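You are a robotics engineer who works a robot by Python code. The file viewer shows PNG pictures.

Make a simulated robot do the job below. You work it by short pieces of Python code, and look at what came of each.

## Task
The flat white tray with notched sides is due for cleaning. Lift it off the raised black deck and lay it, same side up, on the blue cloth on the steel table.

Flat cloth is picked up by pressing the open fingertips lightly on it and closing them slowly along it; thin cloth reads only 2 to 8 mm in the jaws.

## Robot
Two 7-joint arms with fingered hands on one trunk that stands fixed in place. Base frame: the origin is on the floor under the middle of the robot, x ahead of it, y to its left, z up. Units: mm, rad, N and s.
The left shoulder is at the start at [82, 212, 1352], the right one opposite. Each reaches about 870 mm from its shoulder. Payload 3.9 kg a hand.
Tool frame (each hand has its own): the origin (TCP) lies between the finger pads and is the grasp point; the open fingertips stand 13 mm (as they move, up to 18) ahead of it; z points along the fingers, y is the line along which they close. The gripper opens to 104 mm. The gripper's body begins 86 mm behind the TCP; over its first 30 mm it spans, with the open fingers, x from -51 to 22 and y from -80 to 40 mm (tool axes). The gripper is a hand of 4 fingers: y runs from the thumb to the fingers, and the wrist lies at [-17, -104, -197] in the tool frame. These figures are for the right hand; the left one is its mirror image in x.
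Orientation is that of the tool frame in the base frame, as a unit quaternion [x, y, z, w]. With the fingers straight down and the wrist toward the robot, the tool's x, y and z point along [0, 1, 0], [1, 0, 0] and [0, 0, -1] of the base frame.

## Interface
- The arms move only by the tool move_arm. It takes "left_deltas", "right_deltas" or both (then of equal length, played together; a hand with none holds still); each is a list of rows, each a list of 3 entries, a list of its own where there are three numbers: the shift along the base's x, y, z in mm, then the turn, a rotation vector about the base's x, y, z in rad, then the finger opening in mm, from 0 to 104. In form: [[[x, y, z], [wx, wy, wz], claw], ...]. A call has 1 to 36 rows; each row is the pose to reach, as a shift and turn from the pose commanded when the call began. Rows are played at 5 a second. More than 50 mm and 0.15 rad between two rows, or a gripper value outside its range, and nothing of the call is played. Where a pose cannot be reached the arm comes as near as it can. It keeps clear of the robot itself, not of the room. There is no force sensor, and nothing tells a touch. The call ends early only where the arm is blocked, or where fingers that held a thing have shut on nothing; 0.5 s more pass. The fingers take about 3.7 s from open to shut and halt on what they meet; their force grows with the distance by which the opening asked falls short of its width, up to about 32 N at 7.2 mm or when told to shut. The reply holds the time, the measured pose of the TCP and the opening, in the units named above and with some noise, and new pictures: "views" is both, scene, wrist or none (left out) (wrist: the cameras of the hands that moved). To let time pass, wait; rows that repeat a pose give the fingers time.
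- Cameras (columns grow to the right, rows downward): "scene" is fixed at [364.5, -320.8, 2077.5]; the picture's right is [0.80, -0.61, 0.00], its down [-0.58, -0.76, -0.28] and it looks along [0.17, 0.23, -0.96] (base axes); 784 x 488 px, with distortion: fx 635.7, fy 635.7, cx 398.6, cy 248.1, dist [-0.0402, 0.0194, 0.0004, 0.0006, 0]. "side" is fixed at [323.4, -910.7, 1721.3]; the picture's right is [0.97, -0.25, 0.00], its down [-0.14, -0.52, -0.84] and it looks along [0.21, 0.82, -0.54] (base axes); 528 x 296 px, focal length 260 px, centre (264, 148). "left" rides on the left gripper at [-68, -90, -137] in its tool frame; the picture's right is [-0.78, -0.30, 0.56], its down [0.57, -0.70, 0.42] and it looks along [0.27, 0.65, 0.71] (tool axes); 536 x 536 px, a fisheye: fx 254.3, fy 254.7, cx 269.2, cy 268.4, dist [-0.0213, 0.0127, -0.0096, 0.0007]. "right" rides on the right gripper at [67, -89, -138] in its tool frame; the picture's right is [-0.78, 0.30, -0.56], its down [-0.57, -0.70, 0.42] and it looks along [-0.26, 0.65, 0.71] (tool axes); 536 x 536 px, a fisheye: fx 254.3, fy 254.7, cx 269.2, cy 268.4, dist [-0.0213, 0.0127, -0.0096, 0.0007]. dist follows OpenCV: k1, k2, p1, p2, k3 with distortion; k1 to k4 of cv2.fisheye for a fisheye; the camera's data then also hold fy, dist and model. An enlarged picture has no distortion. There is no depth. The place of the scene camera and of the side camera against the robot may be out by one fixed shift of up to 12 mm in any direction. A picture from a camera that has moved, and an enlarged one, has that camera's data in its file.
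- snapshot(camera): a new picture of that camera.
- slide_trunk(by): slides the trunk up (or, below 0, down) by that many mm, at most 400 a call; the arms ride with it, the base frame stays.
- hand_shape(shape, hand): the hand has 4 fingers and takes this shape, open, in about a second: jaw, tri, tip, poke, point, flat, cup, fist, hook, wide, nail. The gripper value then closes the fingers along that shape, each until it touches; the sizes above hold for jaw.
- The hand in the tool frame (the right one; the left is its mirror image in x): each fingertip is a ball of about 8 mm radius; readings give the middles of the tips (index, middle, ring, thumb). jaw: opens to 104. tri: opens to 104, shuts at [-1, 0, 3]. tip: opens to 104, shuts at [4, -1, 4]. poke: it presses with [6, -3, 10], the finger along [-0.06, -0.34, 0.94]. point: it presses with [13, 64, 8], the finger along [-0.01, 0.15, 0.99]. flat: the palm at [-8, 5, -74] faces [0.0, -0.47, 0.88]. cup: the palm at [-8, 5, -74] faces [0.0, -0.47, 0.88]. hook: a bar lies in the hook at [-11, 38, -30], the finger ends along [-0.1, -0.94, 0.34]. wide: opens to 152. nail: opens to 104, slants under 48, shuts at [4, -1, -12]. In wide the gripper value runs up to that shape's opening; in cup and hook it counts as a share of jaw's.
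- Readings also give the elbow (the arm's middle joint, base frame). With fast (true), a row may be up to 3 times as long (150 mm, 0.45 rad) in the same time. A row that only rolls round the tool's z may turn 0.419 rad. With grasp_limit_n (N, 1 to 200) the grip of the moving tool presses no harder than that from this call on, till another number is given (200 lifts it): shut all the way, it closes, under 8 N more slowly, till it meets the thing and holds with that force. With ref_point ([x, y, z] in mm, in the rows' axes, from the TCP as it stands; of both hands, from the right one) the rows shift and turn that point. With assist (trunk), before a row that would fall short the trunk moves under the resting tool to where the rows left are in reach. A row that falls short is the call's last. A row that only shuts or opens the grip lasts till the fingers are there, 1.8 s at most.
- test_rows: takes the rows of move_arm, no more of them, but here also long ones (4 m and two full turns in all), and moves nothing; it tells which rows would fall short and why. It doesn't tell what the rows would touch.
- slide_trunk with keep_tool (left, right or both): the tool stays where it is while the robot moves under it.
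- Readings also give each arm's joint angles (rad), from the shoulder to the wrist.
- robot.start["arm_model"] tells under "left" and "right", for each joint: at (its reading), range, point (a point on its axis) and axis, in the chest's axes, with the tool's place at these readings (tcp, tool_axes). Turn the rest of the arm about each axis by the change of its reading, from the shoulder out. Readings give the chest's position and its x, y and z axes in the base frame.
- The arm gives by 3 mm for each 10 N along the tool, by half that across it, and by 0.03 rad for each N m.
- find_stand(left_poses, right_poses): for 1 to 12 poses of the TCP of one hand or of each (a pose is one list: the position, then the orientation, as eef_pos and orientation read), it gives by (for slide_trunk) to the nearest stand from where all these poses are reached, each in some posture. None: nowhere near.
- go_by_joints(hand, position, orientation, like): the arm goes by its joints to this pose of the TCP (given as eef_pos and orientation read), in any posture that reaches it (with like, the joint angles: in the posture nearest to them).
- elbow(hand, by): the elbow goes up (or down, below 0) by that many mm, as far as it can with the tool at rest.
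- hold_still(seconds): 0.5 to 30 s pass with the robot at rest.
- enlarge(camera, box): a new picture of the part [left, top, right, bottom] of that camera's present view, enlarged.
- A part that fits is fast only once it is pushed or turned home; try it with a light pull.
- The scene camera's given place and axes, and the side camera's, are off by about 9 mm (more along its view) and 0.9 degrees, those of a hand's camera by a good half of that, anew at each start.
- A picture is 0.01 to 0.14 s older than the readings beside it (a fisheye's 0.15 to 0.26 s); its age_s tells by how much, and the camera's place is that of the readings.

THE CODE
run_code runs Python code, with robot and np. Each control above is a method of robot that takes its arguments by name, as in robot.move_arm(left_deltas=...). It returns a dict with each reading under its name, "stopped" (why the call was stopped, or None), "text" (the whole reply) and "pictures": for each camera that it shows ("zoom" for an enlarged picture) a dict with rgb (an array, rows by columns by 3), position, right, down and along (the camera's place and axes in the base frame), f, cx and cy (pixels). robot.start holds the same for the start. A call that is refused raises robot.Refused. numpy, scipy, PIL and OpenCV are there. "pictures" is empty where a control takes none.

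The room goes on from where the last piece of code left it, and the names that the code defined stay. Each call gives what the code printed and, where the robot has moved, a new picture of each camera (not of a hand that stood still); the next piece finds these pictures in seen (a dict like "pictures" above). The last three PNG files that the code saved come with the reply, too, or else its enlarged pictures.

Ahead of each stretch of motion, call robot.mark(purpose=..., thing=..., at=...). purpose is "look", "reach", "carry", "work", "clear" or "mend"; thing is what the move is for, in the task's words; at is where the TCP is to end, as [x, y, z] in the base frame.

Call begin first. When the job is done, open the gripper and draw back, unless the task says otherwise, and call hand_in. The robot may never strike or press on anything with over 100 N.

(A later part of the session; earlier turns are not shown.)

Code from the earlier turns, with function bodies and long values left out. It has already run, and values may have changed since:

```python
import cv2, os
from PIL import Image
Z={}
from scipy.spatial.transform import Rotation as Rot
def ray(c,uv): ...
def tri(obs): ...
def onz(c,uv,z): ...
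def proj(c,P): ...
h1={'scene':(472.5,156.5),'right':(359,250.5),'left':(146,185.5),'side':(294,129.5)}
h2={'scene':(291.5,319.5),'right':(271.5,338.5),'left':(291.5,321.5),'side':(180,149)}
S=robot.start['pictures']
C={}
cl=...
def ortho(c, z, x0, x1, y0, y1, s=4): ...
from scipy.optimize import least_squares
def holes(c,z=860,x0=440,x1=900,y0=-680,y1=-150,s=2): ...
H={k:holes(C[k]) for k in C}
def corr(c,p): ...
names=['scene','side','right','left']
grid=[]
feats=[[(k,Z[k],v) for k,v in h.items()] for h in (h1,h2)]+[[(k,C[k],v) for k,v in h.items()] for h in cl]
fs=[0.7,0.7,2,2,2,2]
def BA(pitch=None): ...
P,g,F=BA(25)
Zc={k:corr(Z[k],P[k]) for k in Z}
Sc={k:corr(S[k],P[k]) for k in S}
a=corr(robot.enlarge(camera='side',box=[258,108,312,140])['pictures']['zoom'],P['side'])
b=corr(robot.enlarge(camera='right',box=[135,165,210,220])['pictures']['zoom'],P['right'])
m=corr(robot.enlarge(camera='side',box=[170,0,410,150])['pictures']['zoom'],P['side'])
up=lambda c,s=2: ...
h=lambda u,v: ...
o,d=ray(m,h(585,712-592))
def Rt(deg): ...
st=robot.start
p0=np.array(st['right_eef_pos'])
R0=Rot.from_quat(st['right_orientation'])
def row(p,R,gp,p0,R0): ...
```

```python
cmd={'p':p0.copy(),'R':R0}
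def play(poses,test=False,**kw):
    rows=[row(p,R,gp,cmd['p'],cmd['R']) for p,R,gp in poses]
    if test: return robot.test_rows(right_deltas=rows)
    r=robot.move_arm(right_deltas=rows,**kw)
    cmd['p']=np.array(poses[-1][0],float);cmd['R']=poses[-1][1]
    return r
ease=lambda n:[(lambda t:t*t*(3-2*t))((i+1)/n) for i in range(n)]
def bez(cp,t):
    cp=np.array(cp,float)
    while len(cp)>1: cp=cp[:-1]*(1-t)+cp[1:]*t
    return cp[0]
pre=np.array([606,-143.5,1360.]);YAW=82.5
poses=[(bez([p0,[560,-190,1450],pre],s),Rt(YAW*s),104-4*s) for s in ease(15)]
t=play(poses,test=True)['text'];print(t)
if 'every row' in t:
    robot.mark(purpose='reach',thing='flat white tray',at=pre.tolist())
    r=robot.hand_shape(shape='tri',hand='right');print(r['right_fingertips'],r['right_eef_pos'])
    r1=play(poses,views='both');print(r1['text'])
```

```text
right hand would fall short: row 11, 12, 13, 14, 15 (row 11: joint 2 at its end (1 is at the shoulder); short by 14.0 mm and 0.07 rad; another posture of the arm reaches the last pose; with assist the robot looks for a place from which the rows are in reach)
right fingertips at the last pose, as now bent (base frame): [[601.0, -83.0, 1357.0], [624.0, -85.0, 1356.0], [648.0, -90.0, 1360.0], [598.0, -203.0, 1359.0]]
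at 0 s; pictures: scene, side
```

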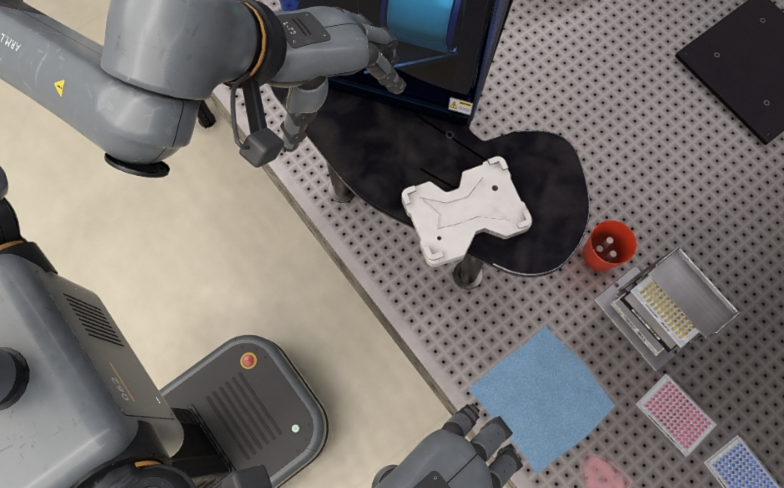

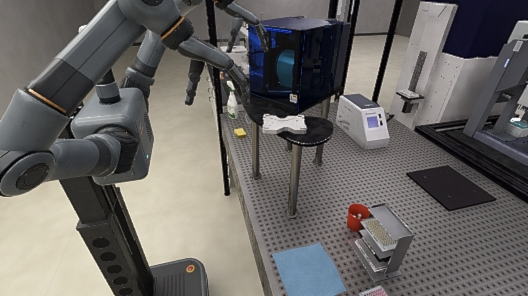

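```python
M=st['arm_model']['right'];chest=np.array(st['chest position']);lim=np.array(M['range'])
def fk(q,dz=0):
    R=np.eye(3);t=np.zeros(3);pts=[]
    for i in range(7):
        p=np.array(M['point'][i]);ax=np.array(M['axis'][i]);ax/=np.linalg.norm(ax)
        pts.append(R@p+t+chest+[0,0,dz])
        Ri=cv2.Rodrigues(ax*(q[i]-M['at'][i]))[0]
        t=R@(p-Ri@p)+t;R=R@Ri
    return R@np.array(M['tcp'])+t+chest+[0,0,dz],R@np.array(M['tool_axes']).T,np.array(pts)
def ik(p,R,q0,dz=0):
    def f(q):
        a_,b_,_=fk(q,dz);return np.r_[a_-p,300*Rot.from_matrix(b_@R.as_matrix().T).as_rotvec(),0.05*(q-q0)]
    s=least_squares(f,q0,bounds=(lim[:,0],lim[:,1]),max_nfev=60);return s.x,np.linalg.norm(s.fun[:6])
rng=np.random.default_rng(0);sol=[]
for i in range(40):
    q,e=ik(pre,Rt(YAW),rng.uniform(lim[:,0],lim[:,1]))
    if e<1: sol.append(np.r_[q,fk(q)[2][3]])
print(np.array(sorted(sol,key=lambda s:(s[5]>0,s[-1]))))
for nm,ps in {
 'straight':[(p0+(pre-p0)*s,Rt(YAW*s),100) for s in ease(15)],
 'straight77':[(p0+(pre-p0)*s,Rt(77*s),100) for s in ease(15)],
 'one':[(pre,Rt(YAW),100)],
 'late turn':[(p0+(pre-p0)*s,Rt(YAW*s**1.6),100) for s in ease(18)],
 'slow':[(p0+(pre-p0)*s,Rt(YAW*s),100) for s in ease(24)],
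 'low':[(bez([p0,[520,-230,1370],pre],s),Rt(YAW*s**1.5),100) for s in ease(18)]}.items():
    print(nm,play(ps,test=True)['text'].split('\n')[0])
```

```text
[[   1.3     0.6    -0.13    1.35    1.48   -2.01   -0.52  364.96 -310.59
  1309.32]
 [   1.3     0.6    -0.14    1.35    1.49   -2.     -0.52  364.64 -311.69
  1309.91]
 [   1.36    0.83   -0.42    1.35    1.77   -1.8    -0.54  346.27 -355.42
  1346.61]
 [   1.37    0.84   -0.45    1.35    1.79   -1.79   -0.54  344.56 -358.18
  1350.24]
 [   1.58    1.04   -0.87    1.34    2.1    -1.57   -0.63  318.51 -382.38
  1408.82]
 [   1.61    1.06   -0.92    1.34    2.13   -1.55   -0.64  315.93 -383.16
  1414.96]
 [   2.23   -0.07    2.05    0.96   -1.22   -2.01   -1.61  315.73  -91.32
  1476.88]
 [   2.26   -0.04    2.13    0.96   -1.3    -1.97   -1.62  312.29  -94.07
  1485.18]
 [   2.32    0.01    2.3     0.95   -1.45   -1.9    -1.63  305.19 -101.57
  1501.92]
 [   2.4     0.1     2.53    0.94   -1.67   -1.8    -1.63  295.08 -116.87
  1524.72]
 [   1.34    0.58   -0.06    0.94   -1.88    2.01    2.2   367.25 -305.69
  1320.47]
 [   1.37    0.72   -0.31    0.94   -1.62    1.89    2.22  358.33 -330.71
  1338.1 ]
 [   1.47    0.91   -0.74    0.96   -1.23    1.71    2.2   340.37 -360.62
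  1375.35]
 [   1.55    0.98   -0.96    0.97   -1.06    1.63    2.17  330.96 -369.47
  1395.63]
 [   1.62    1.02   -1.13    0.99   -0.94    1.58    2.14  323.91 -373.64
  1411.12]
 [   1.71    1.06   -1.3     1.01   -0.81    1.52    2.1   316.55 -375.88
  1427.62]
 [   2.3    -0.07    2.23    1.37    1.63    1.96    1.11  304.62  -84.28
  1488.61]
 [   2.31   -0.06    2.25    1.37    1.62    1.95    1.11  303.36  -85.41
  1491.56]
 [   2.15    1.07   -2.14    1.11   -0.24    1.34    1.86  283.95 -357.3
  1505.26]
 [   2.26    1.03   -2.35    1.14   -0.08    1.32    1.78  276.56 -344.01
  1524.36]
 [   2.46    0.11    2.53    1.36    1.36    1.76    1.13  283.57 -114.72
  1536.54]]
straight every row is in reach
straight77 every row is in reach
one every row is in reach
late turn every row is in reach
slow every row is in reach
low every row is in reach
at 0 s; pictures: scene, side
```

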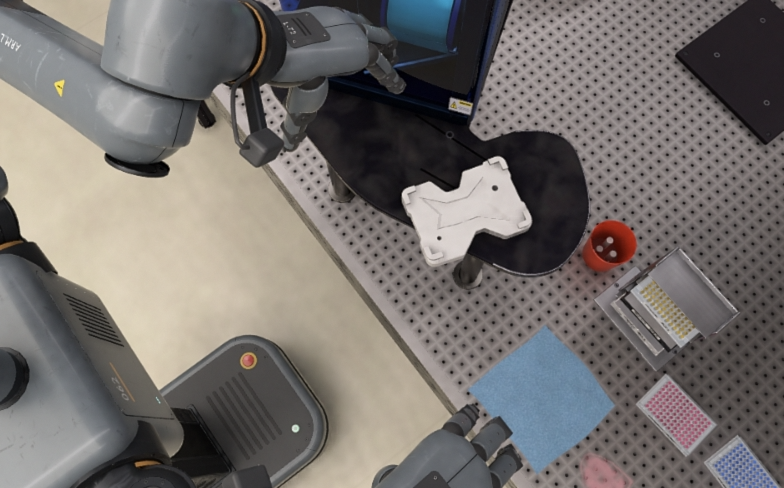

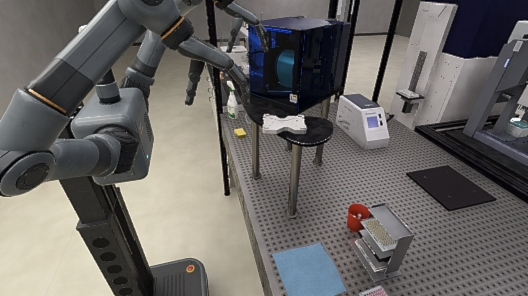

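```python
poses=[(p0+(pre-p0)*s,Rt(YAW*s**1.2),104) for s in ease(18)]
rest=[(np.array(p,float),Rt(t),100) for p,t in [((606,-143.5,1312),YAW),((606,-143.5,1350),YAW),((590,-425,1340),45),((605,-425,1100),25),((620,-425,872),8.5)]]
t=play(poses+rest,test=True)['text'];print(t)
if 'every row' in t:
    robot.mark(purpose='reach',thing='flat white tray',at=pre.tolist())
    r=robot.hand_shape(shape='tri',hand='right');print(r['right_fingertips'],r['right_eef_pos'])
    r1=play(poses,views='both');print(r1['text'])
```

```text
every row is in reach
right fingertips at the last pose, as now bent (base frame): [[676.0, -404.0, 869.0], [680.0, -427.0, 868.0], [683.0, -451.0, 872.0], [560.0, -434.0, 871.0]]
[[11.9, 58.1, 2.4], [-10.6, 60.0, 4.8], [-30.6, -7.2, -51.4], [-0.4, -59.9, 1.4]] [367.8, -348.6, 1506.7]
time: 5.0
left_eef_pos: [504.4, -38.6, 1542.8]
left_orientation: [0.707, 0.707, -0.001, 0.0]
left_finger_gap: 103.5
left_shape: jaw
left_fingertips: [[-12.0, 58.3, 2.5], [11.4, 60.4, 4.3], [35.1, 60.1, 0.2], [0.5, -60.2, 0.4]]
left_joint angles: [2.494, 0.805, -1.48, 1.435, 1.902, -1.613, 1.169]
left_elbow: [243.5, 255.1, 1587.8]
right_eef_pos: [605.9, -144.5, 1360.3]
right_orientation: [0.066, 0.998, 0.002, -0.002]
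right_finger_gap: 103.6
right_shape: tri
right_fingertips: [[11.9, 58.1, 2.4], [-10.6, 60.0, 4.8], [-30.1, -6.3, -54.2], [-0.4, -59.9, 1.4]]
right_joint angles: [1.395, 0.88, -0.503, 1.353, 1.84, -1.754, -0.548]
right_elbow: [341.5, -363.3, 1356.7]
right joints allow a turn about the tool's z of: [2.094, -0.524]
trunk travel left (down, up): [-769.0, 171.0]
chest position: [0.1, -0.8, 1315.4]
chest axes: [[1.0, 0.0, -0.0002], [0.0, 1.0, 0.0], [0.0002, 0.0, 1.0]]
at 5 s; pictures: scene, right, side
```

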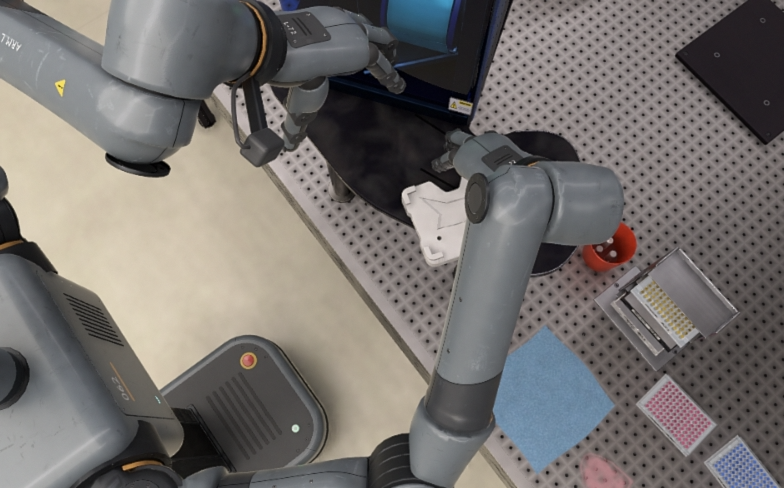

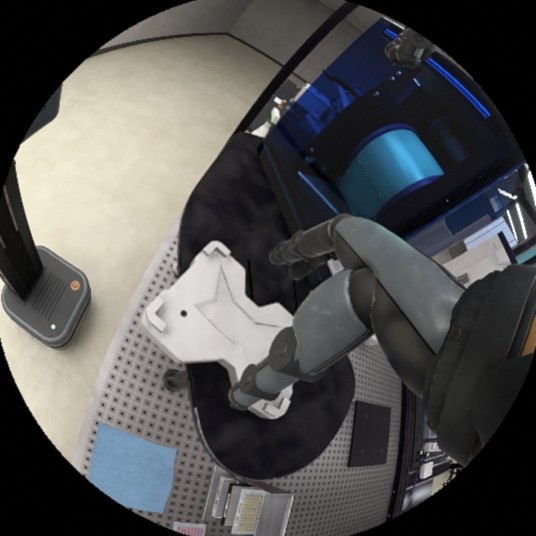

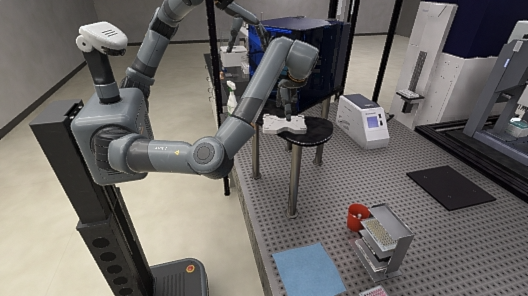

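```python
def tips(r): return np.array(r['right_eef_pos'])+Rot.from_quat(r['right_orientation']).apply(r['right_fingertips'])
def zoom(k,box): return robot.enlarge(camera=k,box=box)['pictures']['zoom']
def draw(c,T,s=2,extra=()):
    im=up(c,s)
    for p in T:
        uv=proj(c,p)[0];rad=8*c['f']/((p-c['position'])@c['along'])
        cv2.circle(im,tuple(int(round(x)) for x in (uv+0.5)*s-0.5),int(rad*s),(0,255,0),1)
    for p in extra:
        uv=proj(c,np.array(p,float))[0];cv2.circle(im,tuple(int(round(x)) for x in (uv+0.5)*s-0.5),2,(255,0,0),-1)
    return im
T=tips(r1);print(T)
Y={'side':zoom('side',[250,98,322,140]),'left':zoom('left',[315,215,445,345]),'right':zoom('right',[135,230,325,420]),'scene':zoom('scene',[380,115,540,275])}
ex=[F[0],F[1],(614,-117.3,1310),(597,-113,1310),(634,-103.5,1310),(590,-87,1310),(606.5,-180.5,1310),(594.5,-177.3,1310),(623,-205.5,1310),(563,-192,1310)]
for k in ('side','left','right'): Image.fromarray(draw(corr(Y[k],P[k]),T,2,ex)).save(f'y_{k}.png')
```

```text
[[ 601.75  -85.33 1358.17]
 [ 624.29  -86.4  1355.68]
 [ 635.11 -154.94 1414.35]
 [ 598.4  -203.92 1358.68]]
at 5 s; pictures: y_side.png, y_left.png, y_right.png
```

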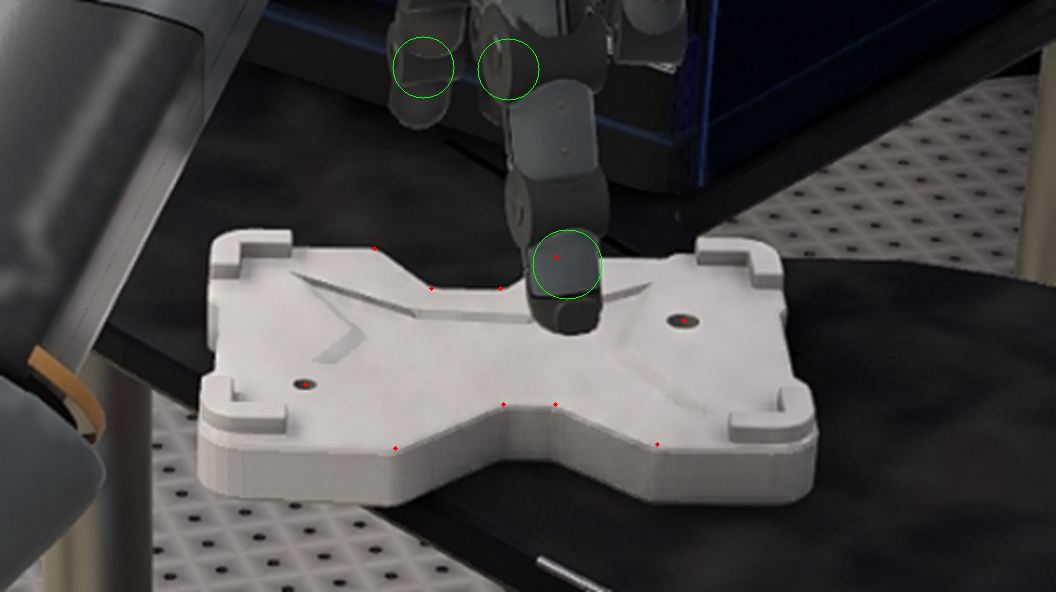

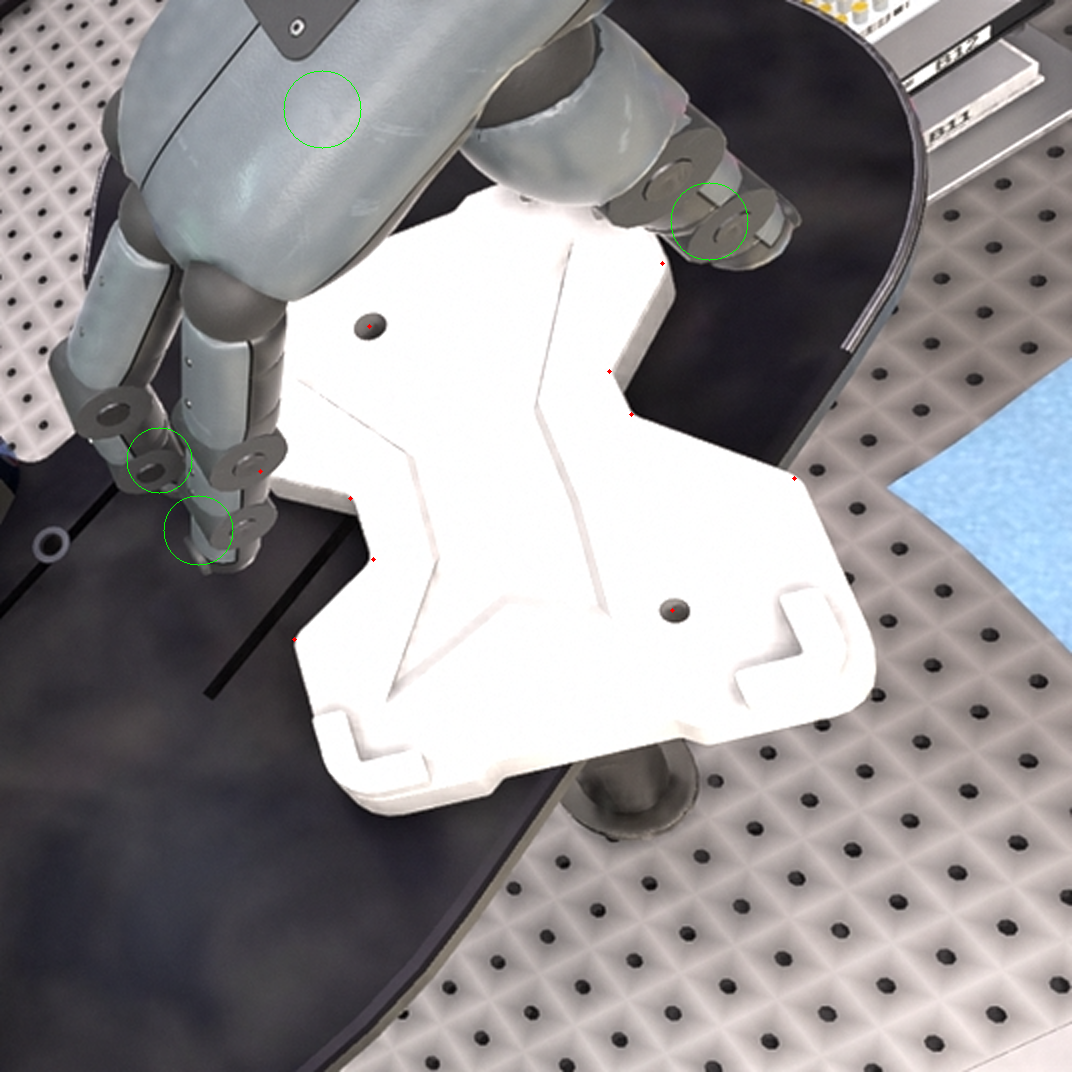

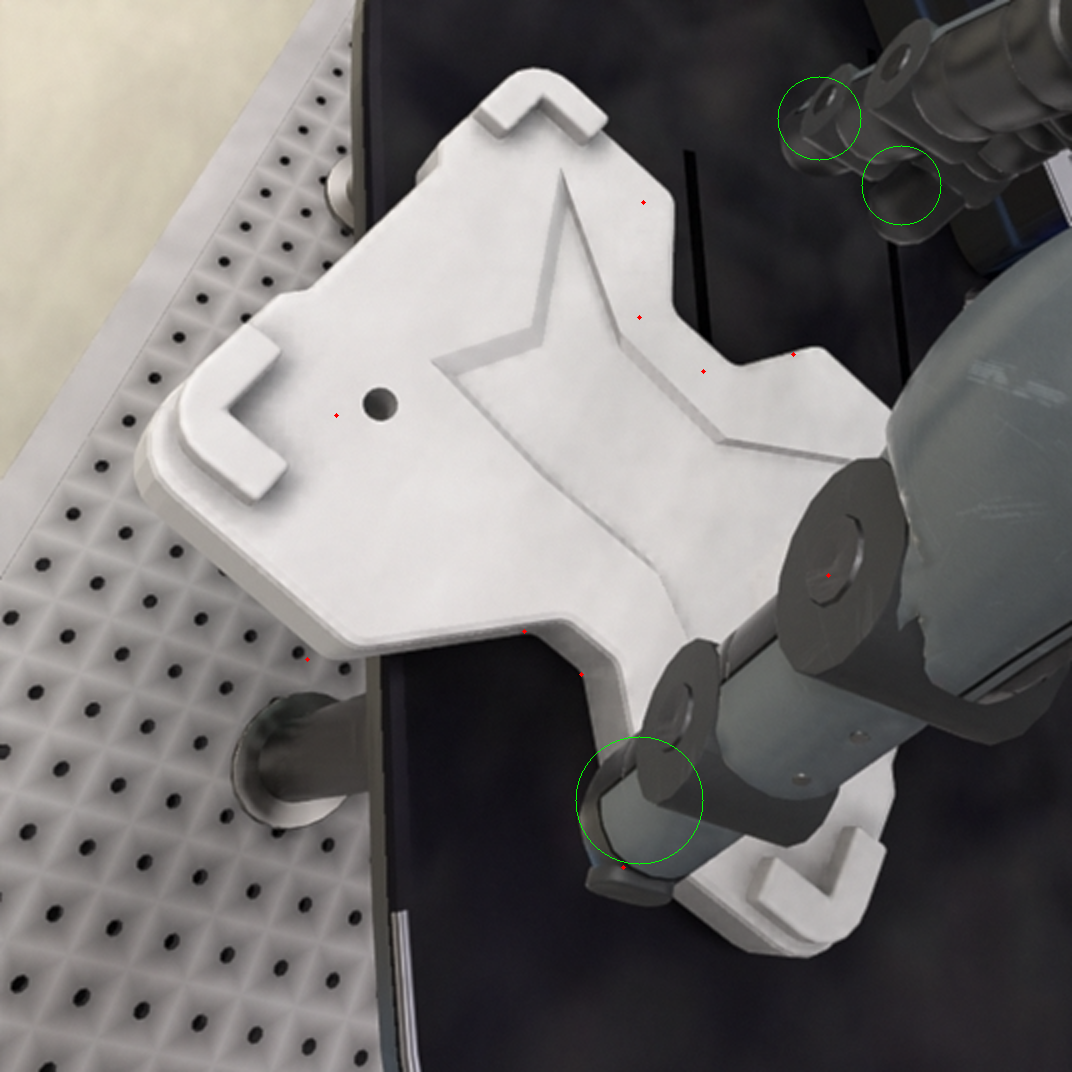

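```python
Y2=zoom('right',[75,300,215,500])
print(Y2['position'],Y['right']['position'],Y2['along']*100,Y['right']['along']*100, Y['left']['position'],Z['left']['position'])
def samepose(c,ref):
    d=dict(c)
    for k in('position','right','down','along'): d[k]=ref[k]
    return d
Y2=samepose(Y2,Y['right'])
obs2=[((380,404),F[1]),((561,168),(565,-95.5,1310)),((430,360),(556,-145.3,1310)),((675,308),(597,-113,1310)),((738,365),(614,-117.3,1310)),((820,346),(634,-103.5,1310)),((562,620),(594.5,-177.3,1310)),((616,661),(606.5,-180.5,1310))]
full2=samepose(r1['pictures']['right'],Y['right'])
clo=[(176,449),(163,514),(98,423)]
s=least_squares(lambda p:np.r_[(proj(corr(Y['right'],p),np.array([o[1] for o in obs2],float))-np.array([h(*o[0]) for o in obs2])).ravel(),2*(proj(corr(full2,p),F[[2,3,5]])-clo).ravel()],np.zeros(6))
print(s.x,s.fun)
def gridobs(k,c,pc,g):
    p,uv,im=holes(corr(c,pc),g[2],440,900,-600,50)
    a_=g[3]/1000;R2=np.array([[np.cos(a_),-np.sin(a_)],[np.sin(a_),np.cos(a_)]])
    ij=(p[:,:2]-g[:2])@R2/g[4];ok=np.abs(ij-ij.round()).max(1)<0.2
    print(k,len(p),ok.sum(),(ij-ij.round()).mean(0));return (k,c,ij.round()[ok],uv[ok])
grid2=grid+[gridobs('r2',Y2,s.x,g),gridobs('r2',Y['right'],s.x,g)]
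feats2=[list(f) for f in feats];feats2[1].append(('r2',Y['right'],h(380,404)))
feats2.append([('scene',Z['scene'],(226,185.5)),('right',Z['right'],(185,251)),('side',a,h(236,172)),('r2',Y['right'],h(561,168))])
feats2.append([('scene',Z['scene'],(285,290)),('right',b,h(218,490)),('r2',Y['right'],h(430,360))])
fs2=fs+[1.5,1.5]
def BA2(grid,feats,fs,extra,pitch=None,sp=0.7,sr=2.5):
    vs=['right']+extra;n=24+6*len(vs)
    def un(x):
        P={k:x[6*i:6*i+6] for i,k in enumerate(names)};P['mount']=P['right']
        for i,k in enumerate(vs): P[k]=P['mount']+x[24+6*i:30+6*i]
        return P,x[n:n+5],x[n+5:].reshape(-1,3)
    def res(x):
        P,g,F=un(x);r=[]
        for k in ('scene','side','left','mount'):
            s=(7,9) if k in('scene','side') else (3.5,5.5)
            r+=list(P[k][:3]/s[0])+list(P[k][3:]/s[1])
        r+=list((x[24:n].reshape(-1,6)/[sp,sp,sp,sr,sr,sr]).ravel())
        if pitch: r.append((g[4]-pitch)/0.001)
        a=g[3]/1000;R2=np.array([[np.cos(a),-np.sin(a)],[np.sin(a),np.cos(a)]])
        for k,c,ij,uv in grid:
            W=np.c_[ij*g[4]@R2.T+g[:2],np.full(len(ij),g[2])]
            r+=list((proj(corr(c,P[k]),W)-uv).ravel()/0.7)
        for f,X,s in zip(feats,F,fs):
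            for k,c,uv in f: r+=list((proj(corr(c,P[k]),X)[0]-uv)/s)
        return np.array(r)
    x0=np.r_[np.zeros(n),510,-335,855,0,25,np.concatenate([tri([(c,uv) for k,c,uv in f])[0] for f in feats])]
    s=least_squares(res,x0);sd=np.sqrt(np.diag(np.linalg.inv(s.jac.T@s.jac)))
    P,g,F=un(s.x);print(P,g,F,'chi2',np.sum(s.fun**2),'sd',sd[n:n+11],sep='\n');return P,g,F
Pf,gf,Ff=BA2(grid2,feats2,fs2,['r2']);P2,g2,F2=BA2(grid2,feats2,fs2,['r2'],25)
ex2=[np.array(e,float)+(F2[:2]-F[:2]).mean(0) for e in ex]
for k,kk in (('side','side'),('left','left'),('right','r2')): Image.fromarray(draw(corr(Y[k],P2[kk]),T,2,ex2)).save(f'y_{k}.png')
```

```text
[ 528.5 -223.6 1498.8] [ 528.5 -223.6 1498.8] [ 34.24  61.   -71.45] [ 34.24  61.   -71.45] [ 415.7 -103.9 1678.4] [ 415.4 -103.8 1678.6]
[-7.97  3.24 -6.19 -4.42 11.49 -4.59] [-0.48 -0.15  0.11  0.33 -0.79 -0.06 -1.83  0.62 -1.6  -1.2   1.05  0.59
  1.3  -0.42  1.96  0.46  1.33  1.6  -1.42 -0.92  0.07 -1.01]
r2 154 153 [0.   0.09]
r2 50 50 [0.01 0.05]
{'scene': array([-5.07, -5.43, -8.64,  2.39, -1.84,  1.08]), 'side': array([-1.51,  0.23,  4.86,  0.8 ,  7.79, -6.15]), 'right': array([-4.92, -1.51, -6.82, -5.48, 10.33, -4.13]), 'left': array([ -3.08,   0.05,   5.36,  -1.83,  -2.15, -11.38]), 'mount': array([-5.18, -1.25, -6.61, -4.92,  9.49, -3.17]), 'r2': array([-5.66, -1.03, -6.66, -5.38, 10.62, -2.87])}
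[ 513.68 -330.05  854.95    1.89   25.  ]
[[ 651.76 -141.63 1310.97]
 [ 551.23 -151.23 1310.12]
 [ 715.53 -320.41  856.05]
 [ 719.5  -517.05  855.21]
 [ 522.87 -521.06  854.29]
 [ 516.64 -324.93  858.54]
 [ 568.25  -89.21 1306.74]
 [ 557.37 -140.34 1306.31]]
chi2
190.1354252563418
sd
[1.32 1.45 4.79 3.11 0.13 1.7  1.21 2.99 1.26 0.99 3.  ]
{'scene': array([-5.07, -5.43, -8.61,  2.39, -1.84,  1.08]), 'side': array([-1.52,  0.2 ,  4.9 ,  0.81,  7.79, -6.15]), 'right': array([-4.92, -1.53, -6.82, -5.48, 10.32, -4.13]), 'left': array([ -3.08,   0.06,   5.35,  -1.83,  -2.15, -11.38]), 'mount': array([-5.19, -1.26, -6.61, -4.92,  9.49, -3.17]), 'r2': array([-5.66, -1.05, -6.67, -5.38, 10.62, -2.87])}
[ 513.67 -330.04  855.01    1.88   25.  ]
[[ 651.74 -141.63 1311.  ]
 [ 551.22 -151.23 1310.15]
 [ 715.51 -320.4   856.11]
 [ 719.48 -517.02  855.27]
 [ 522.86 -521.03  854.35]
 [ 516.63 -324.92  858.6 ]
 [ 568.24  -89.22 1306.77]
 [ 557.36 -140.34 1306.34]]
chi2
190.13562498699923
sd
[1.1  1.02 2.25 3.11 0.   0.96 1.2  2.3  0.89 0.98 2.29]
at 5 s; pictures: y_side.png, y_left.png, y_right.png
```

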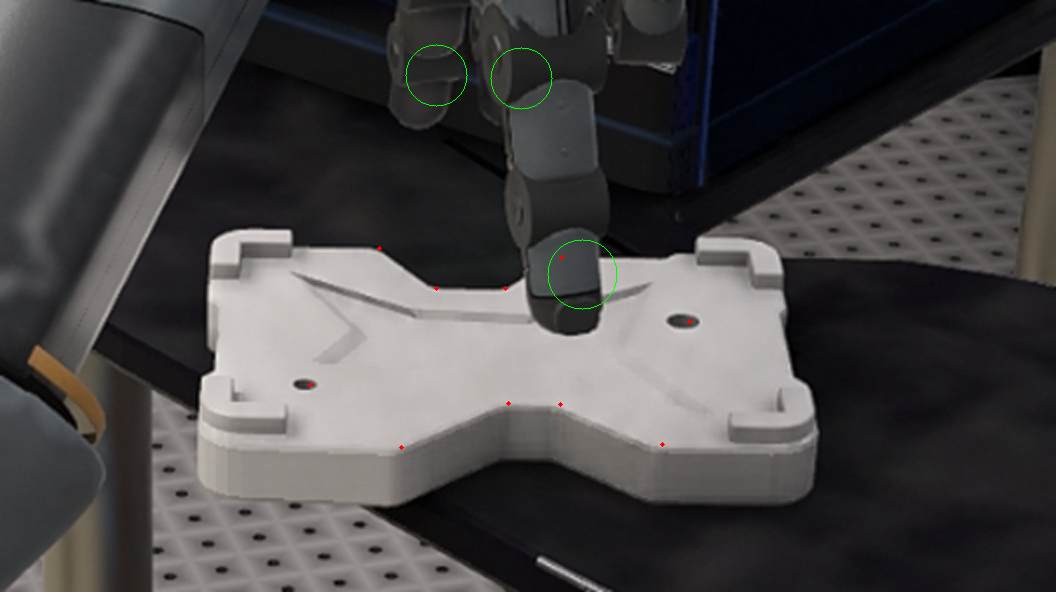

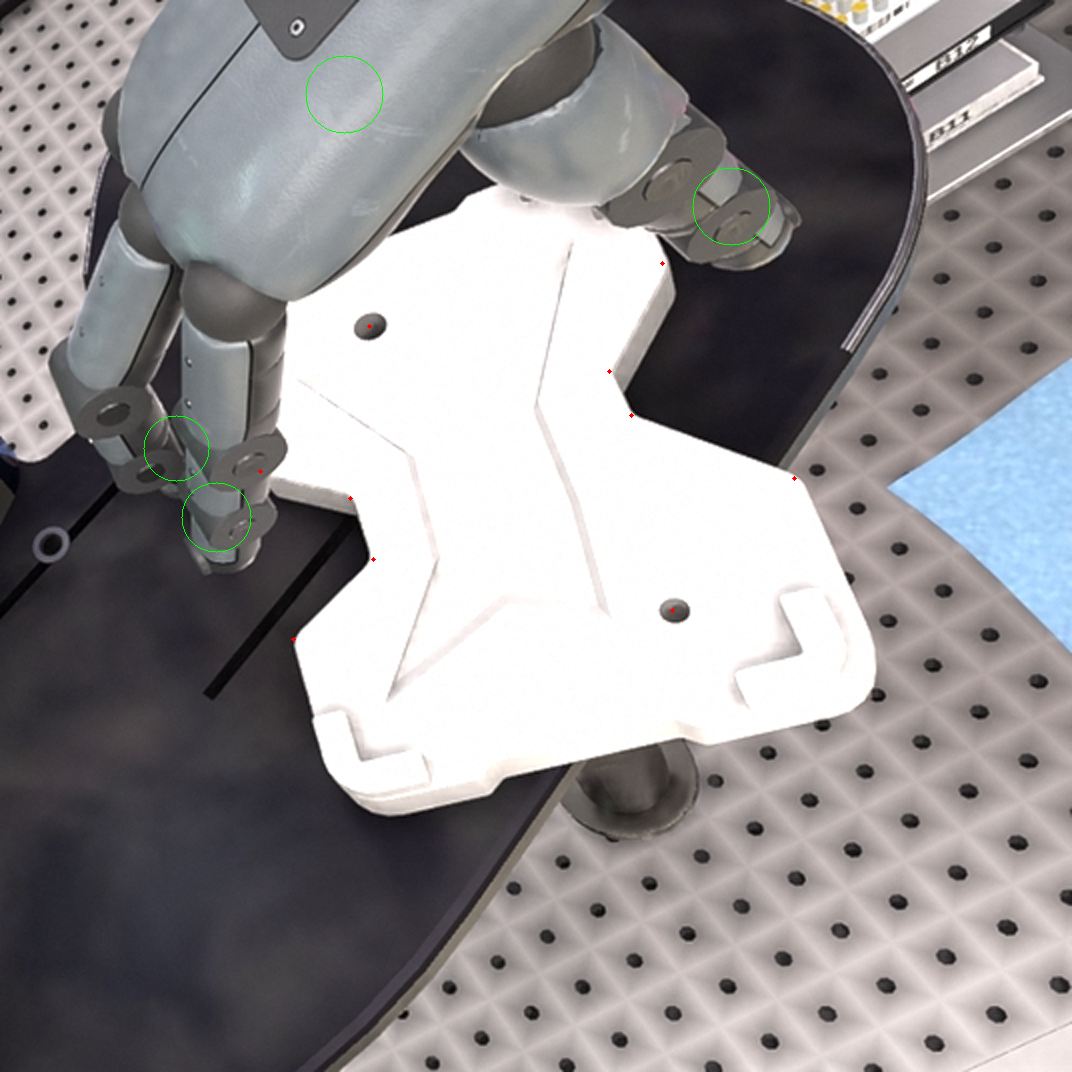

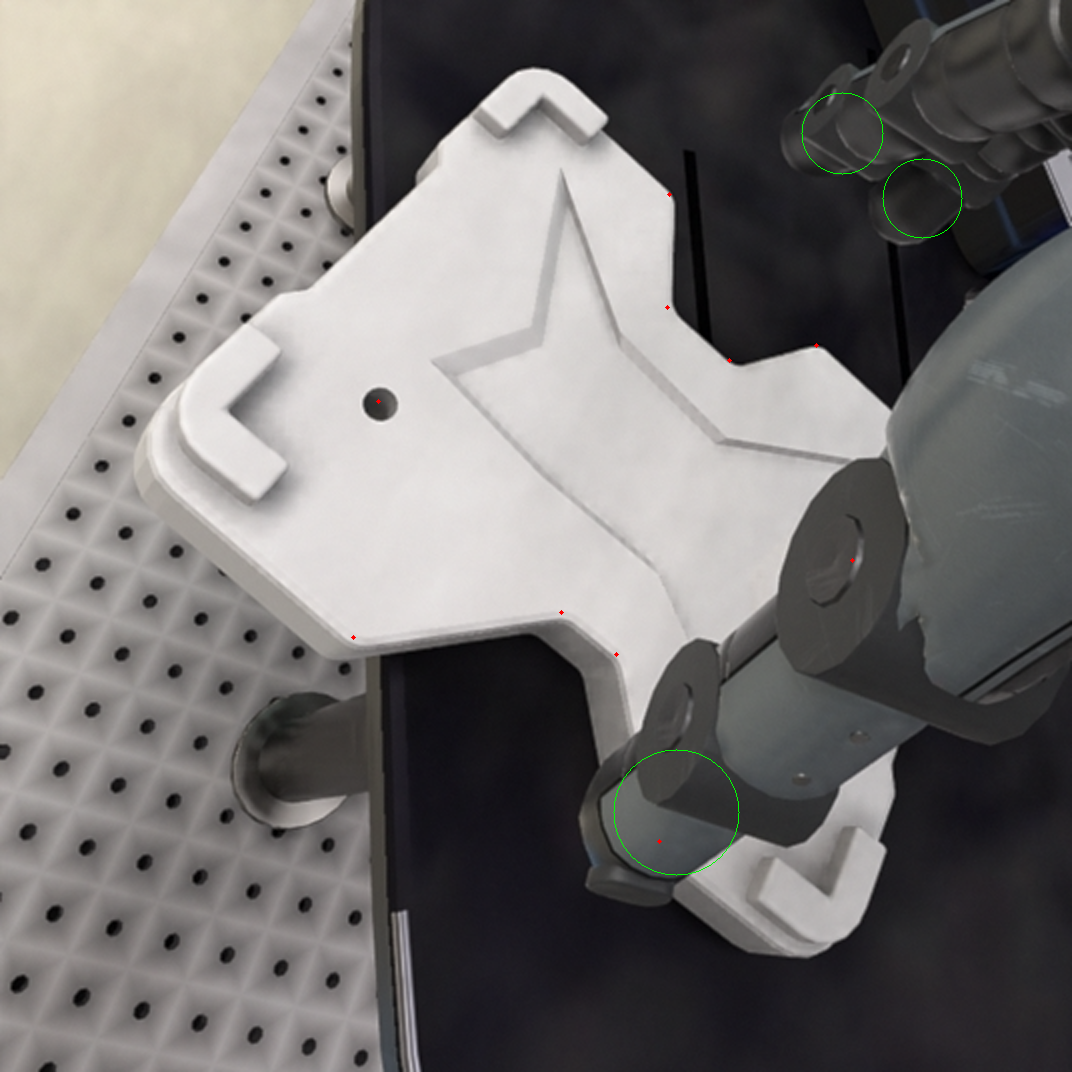

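```python
P2,g2,F2=BA2(grid2,feats2[:6],fs,['r2'],25)
Yc={k:corr(Y[k],P2[kk]) for k,kk in (('side','side'),('left','left'),('right','r2'))}
for nm,o,t_ in [('index',{'side':(418,100),'left':(226,540),'right':(818,138)},T[0]),('middle',{'side':(507,98),'left':(143,462),'right':(906,208)},T[1]),('thumb',{'side':(565,301),'left':(757,232),'right':(638,818)},T[3])]:
    p,e=tri([(Yc[k],h(*v)) for k,v in o.items()]);print(nm,p,e,p-t_)
for uv in [(672,192),(675,308),(738,365),(820,346),(562,620),(616,661),(355,643)]: print(onz(Yc['right'],h(*uv),F2[:2,2].mean()))
a2=samepose(a,Yc['side']);b2=samepose(b,corr(Z['right'],P2['right']))
for A_,B_ in [((712,474),(803,609)),((374,479),(522,752)),((580,417),(618,557))]:
    print(tri([(a2,h(*A_)),(b2,h(*B_))]))
```

```text
{'scene': array([-4.95, -5.49, -7.55,  2.82, -1.13,  1.94]), 'side': array([ 1.58,  0.2 ,  5.61,  0.62,  6.66, -3.91]), 'right': array([-4.93, -1.39, -5.61, -5.26, 10.34, -2.94]), 'left': array([ -2.96,  -0.3 ,   6.48,  -1.09,  -2.14, -10.59]), 'mount': array([-5.21, -1.16, -5.37, -5.47,  9.87, -2.74]), 'r2': array([-5.71, -0.98, -5.34, -6.81, 11.44, -3.12])}
[ 514.71 -329.89  854.23    0.85   25.  ]
[[ 653.   -141.76 1310.05]
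 [ 552.09 -151.22 1309.74]
 [ 716.58 -320.47  855.29]
 [ 720.36 -517.1   854.46]
 [ 523.69 -520.88  853.58]
 [ 517.66 -324.79  857.97]]
chi2
68.94137839597424
sd
[1.11 1.02 2.25 3.12 0.   0.98 1.21 2.3  0.9  0.99 2.29]
index [ 600.48  -83.9  1350.94] [0.35 0.23 0.56] [-1.26  1.43 -7.22]
middle [ 628.97  -78.75 1346.  ] [2.76 3.49 2.6 ] [ 4.68  7.64 -9.67]
thumb [ 595.93 -205.14 1352.3 ] [0.71 1.39 0.9 ] [-2.47 -1.22 -6.37]
[ 590.54  -81.05 1309.89]
[ 598.95 -107.1  1309.89]
[ 616.31 -112.34 1309.89]
[ 635.11  -98.26 1309.89]
[ 595.19 -173.14 1309.89]
[ 606.98 -176.21 1309.89]
[ 563.73 -187.4  1309.89]
(array([ 624.09, -200.69, 1294.09]), array([0.09, 0.09]))
(array([ 564.26, -187.44, 1294.  ]), array([0.21, 0.21]))
(array([ 607.34, -176.34, 1295.1 ]), array([0.17, 0.17]))
at 5 s; pictures: none, as the robot has not moved
```

```python
for uv,y in [((418,128),-83.9),((568,334),-205.1)]:
    o,d=ray(Yc['side'],h(*uv));print(o+d*(y-o[1])/d[1])
gp=pre+[2.2,5.8,-43.5]
poses=[(bez([pre,[gp[0],gp[1],1345],[gp[0],gp[1],1335],gp],s),Rt(YAW),104-6*s) for s in ease(7)]
robot.mark(purpose='reach',thing='flat white tray',at=gp.tolist())
r2=play(poses);print(r2['stopped'],r2['right_eef_pos'],r2['right_orientation'],r2['right_fingertips'],r2['right_finger_gap'])
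T2=tips(r2);print(T2)
W={'side':corr(zoom('side',[260,106,310,136]),P2['side']),'left':corr(zoom('left',[335,230,425,320]),P2['left']),'right':corr(zoom('right',[165,235,345,415]),P2['r2'])}
for k in W: Image.fromarray(draw(W[k],T2,2)).save(f'y_{k}.png')
```

```text
[ 600.61  -83.9  1342.96]
[ 597.92 -205.1  1343.88]
None [608.0, -138.0, 1316.1] [0.066, 0.998, 0.001, -0.002] [[11.8, 51.5, 5.1], [-10.6, 56.7, 5.1], [-29.6, -6.7, -53.1], [-0.2, -58.2, 2.2]] 94.2
[[ 603.07  -85.38 1311.14]
 [ 625.95  -83.18 1311.05]
 [ 636.66 -148.66 1369.07]
 [ 600.53 -195.71 1313.8 ]]
at 7 s; pictures: scene, right, side, y_side.png, y_left.png, y_right.png
```

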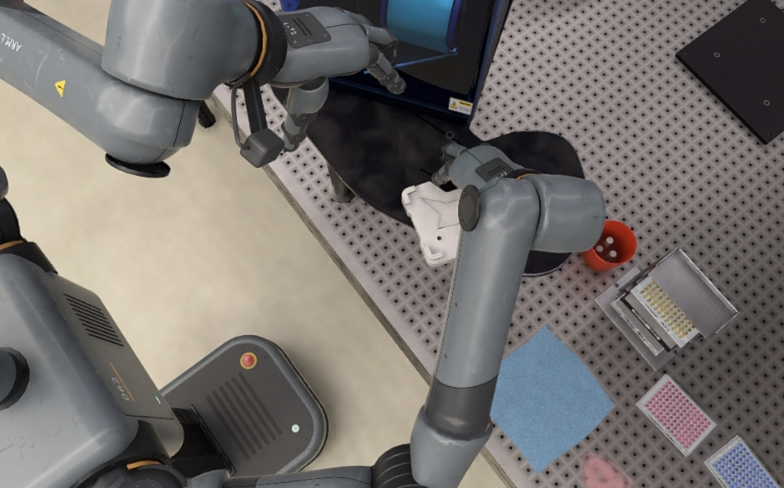

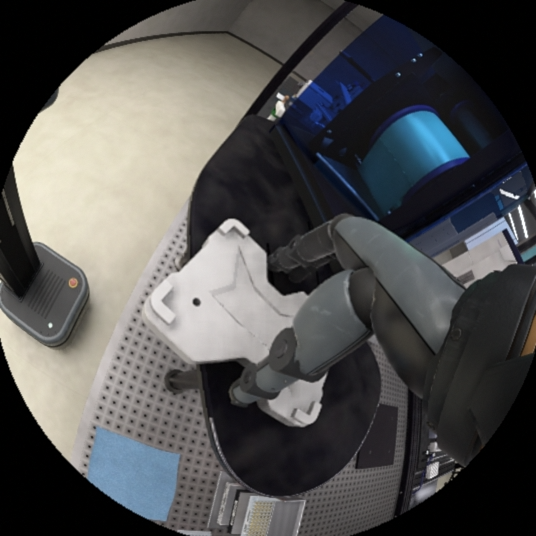

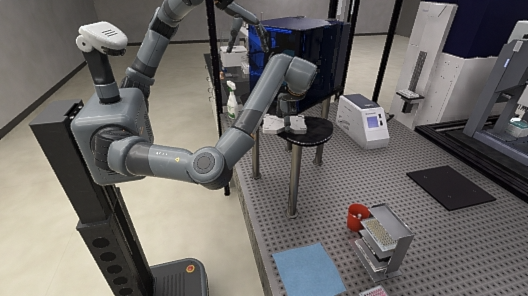

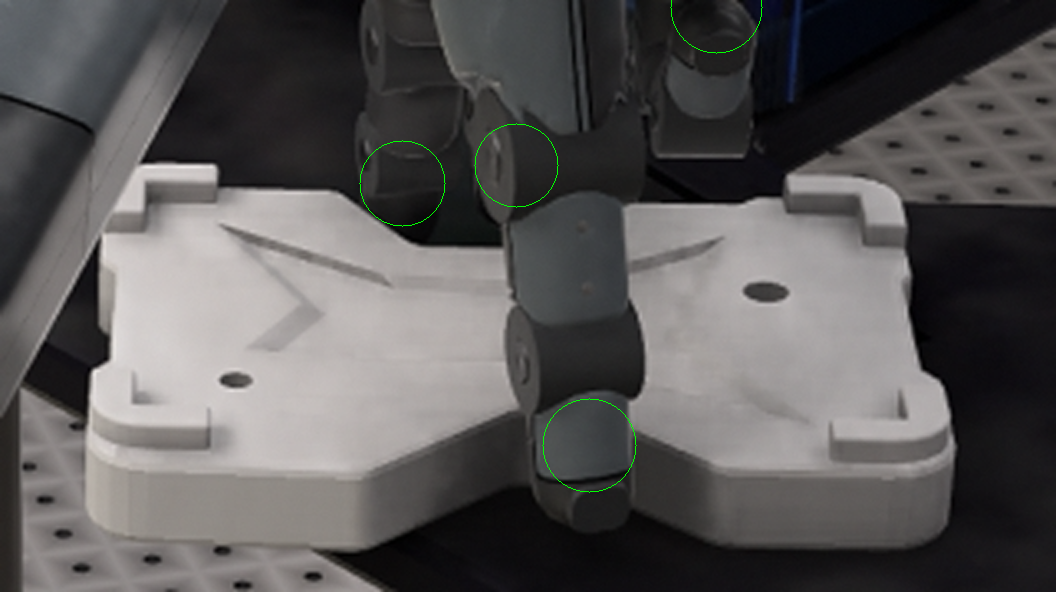

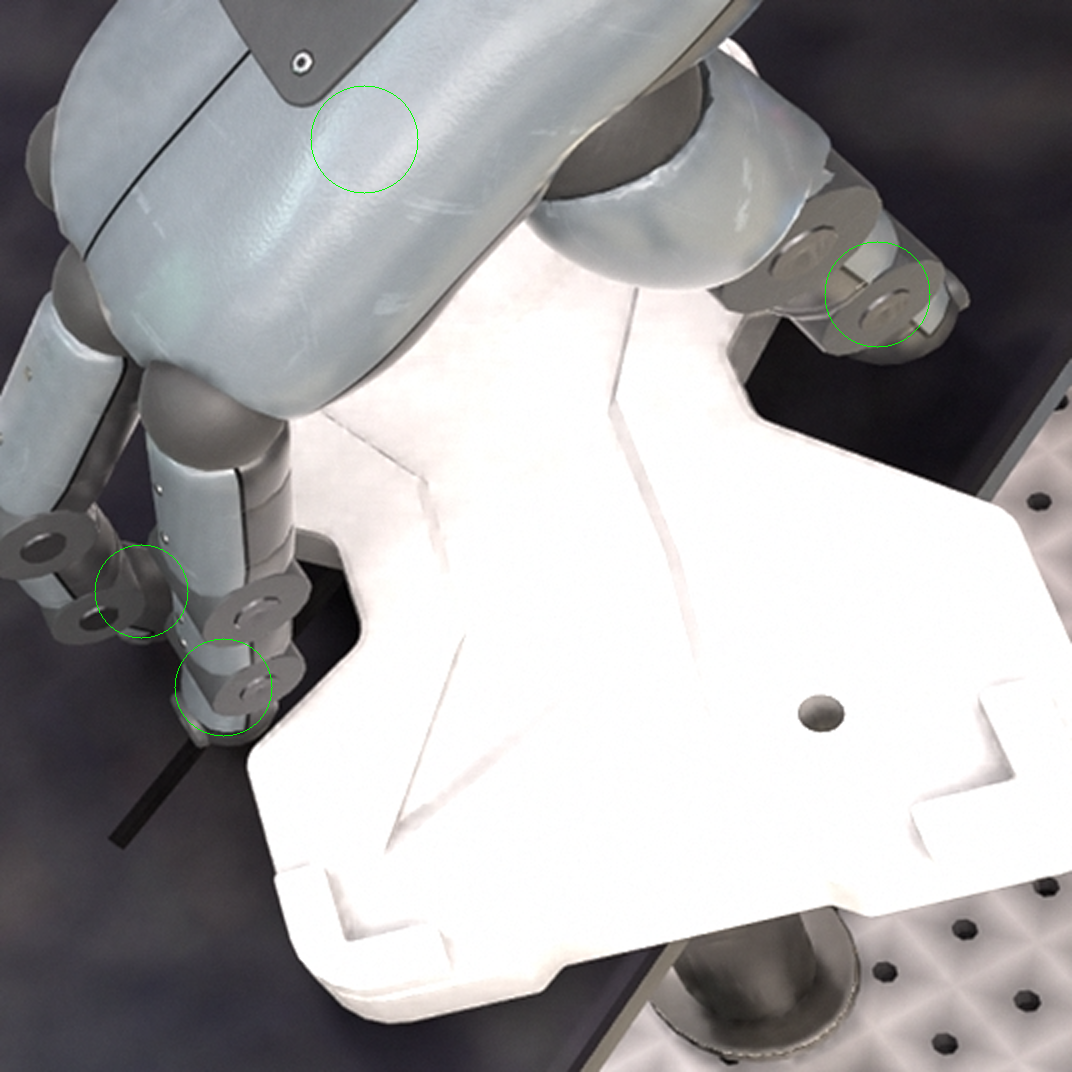

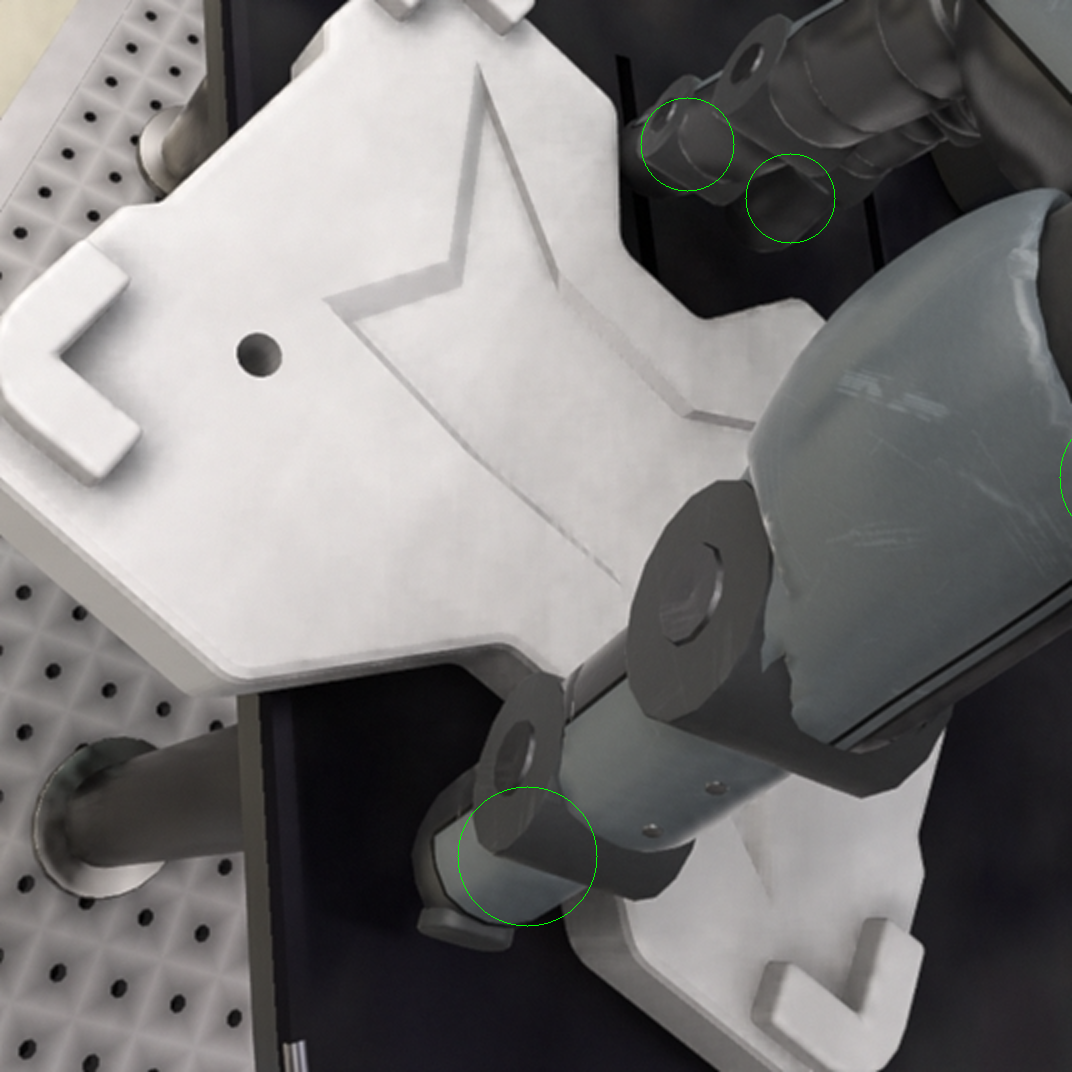

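```python
gp2=gp+[0,-0.5,-1.2]
robot.mark(purpose='reach',thing='flat white tray',at=gp2.tolist())
r3=play([(gp2,Rt(YAW),92),(gp2,Rt(YAW),0)],grasp_limit_n=22)
print(r3['stopped'],r3['right_eef_pos'],r3['right_orientation'],r3['right_fingertips'],r3['right_finger_gap'])
T3=tips(r3);print(T3)
W3={'side':corr(zoom('side',[260,106,310,136]),P2['side']),'left':corr(zoom('left',[335,230,425,320]),P2['left']),'right':corr(zoom('right',[165,235,345,415]),P2['r2'])}
for k in W3: Image.fromarray(draw(W3[k],T3+[-1.9,0,-6.5],2)).save(f'y_{k}.png')
```

```text
None [606.8, -137.6, 1314.2] [0.067, 0.998, 0.002, -0.002] [[11.4, 45.0, 5.9], [-10.7, 41.8, 4.8], [-29.6, -6.5, -59.7], [0.3, -38.9, 3.3]] 69.6
[[ 601.5   -91.46 1308.52]
 [ 622.97  -97.59 1309.51]
 [ 635.49 -148.25 1373.75]
 [ 601.29 -176.1  1310.76]]
at 9 s; pictures: scene, right, side, y_side.png, y_left.png, y_right.png
```

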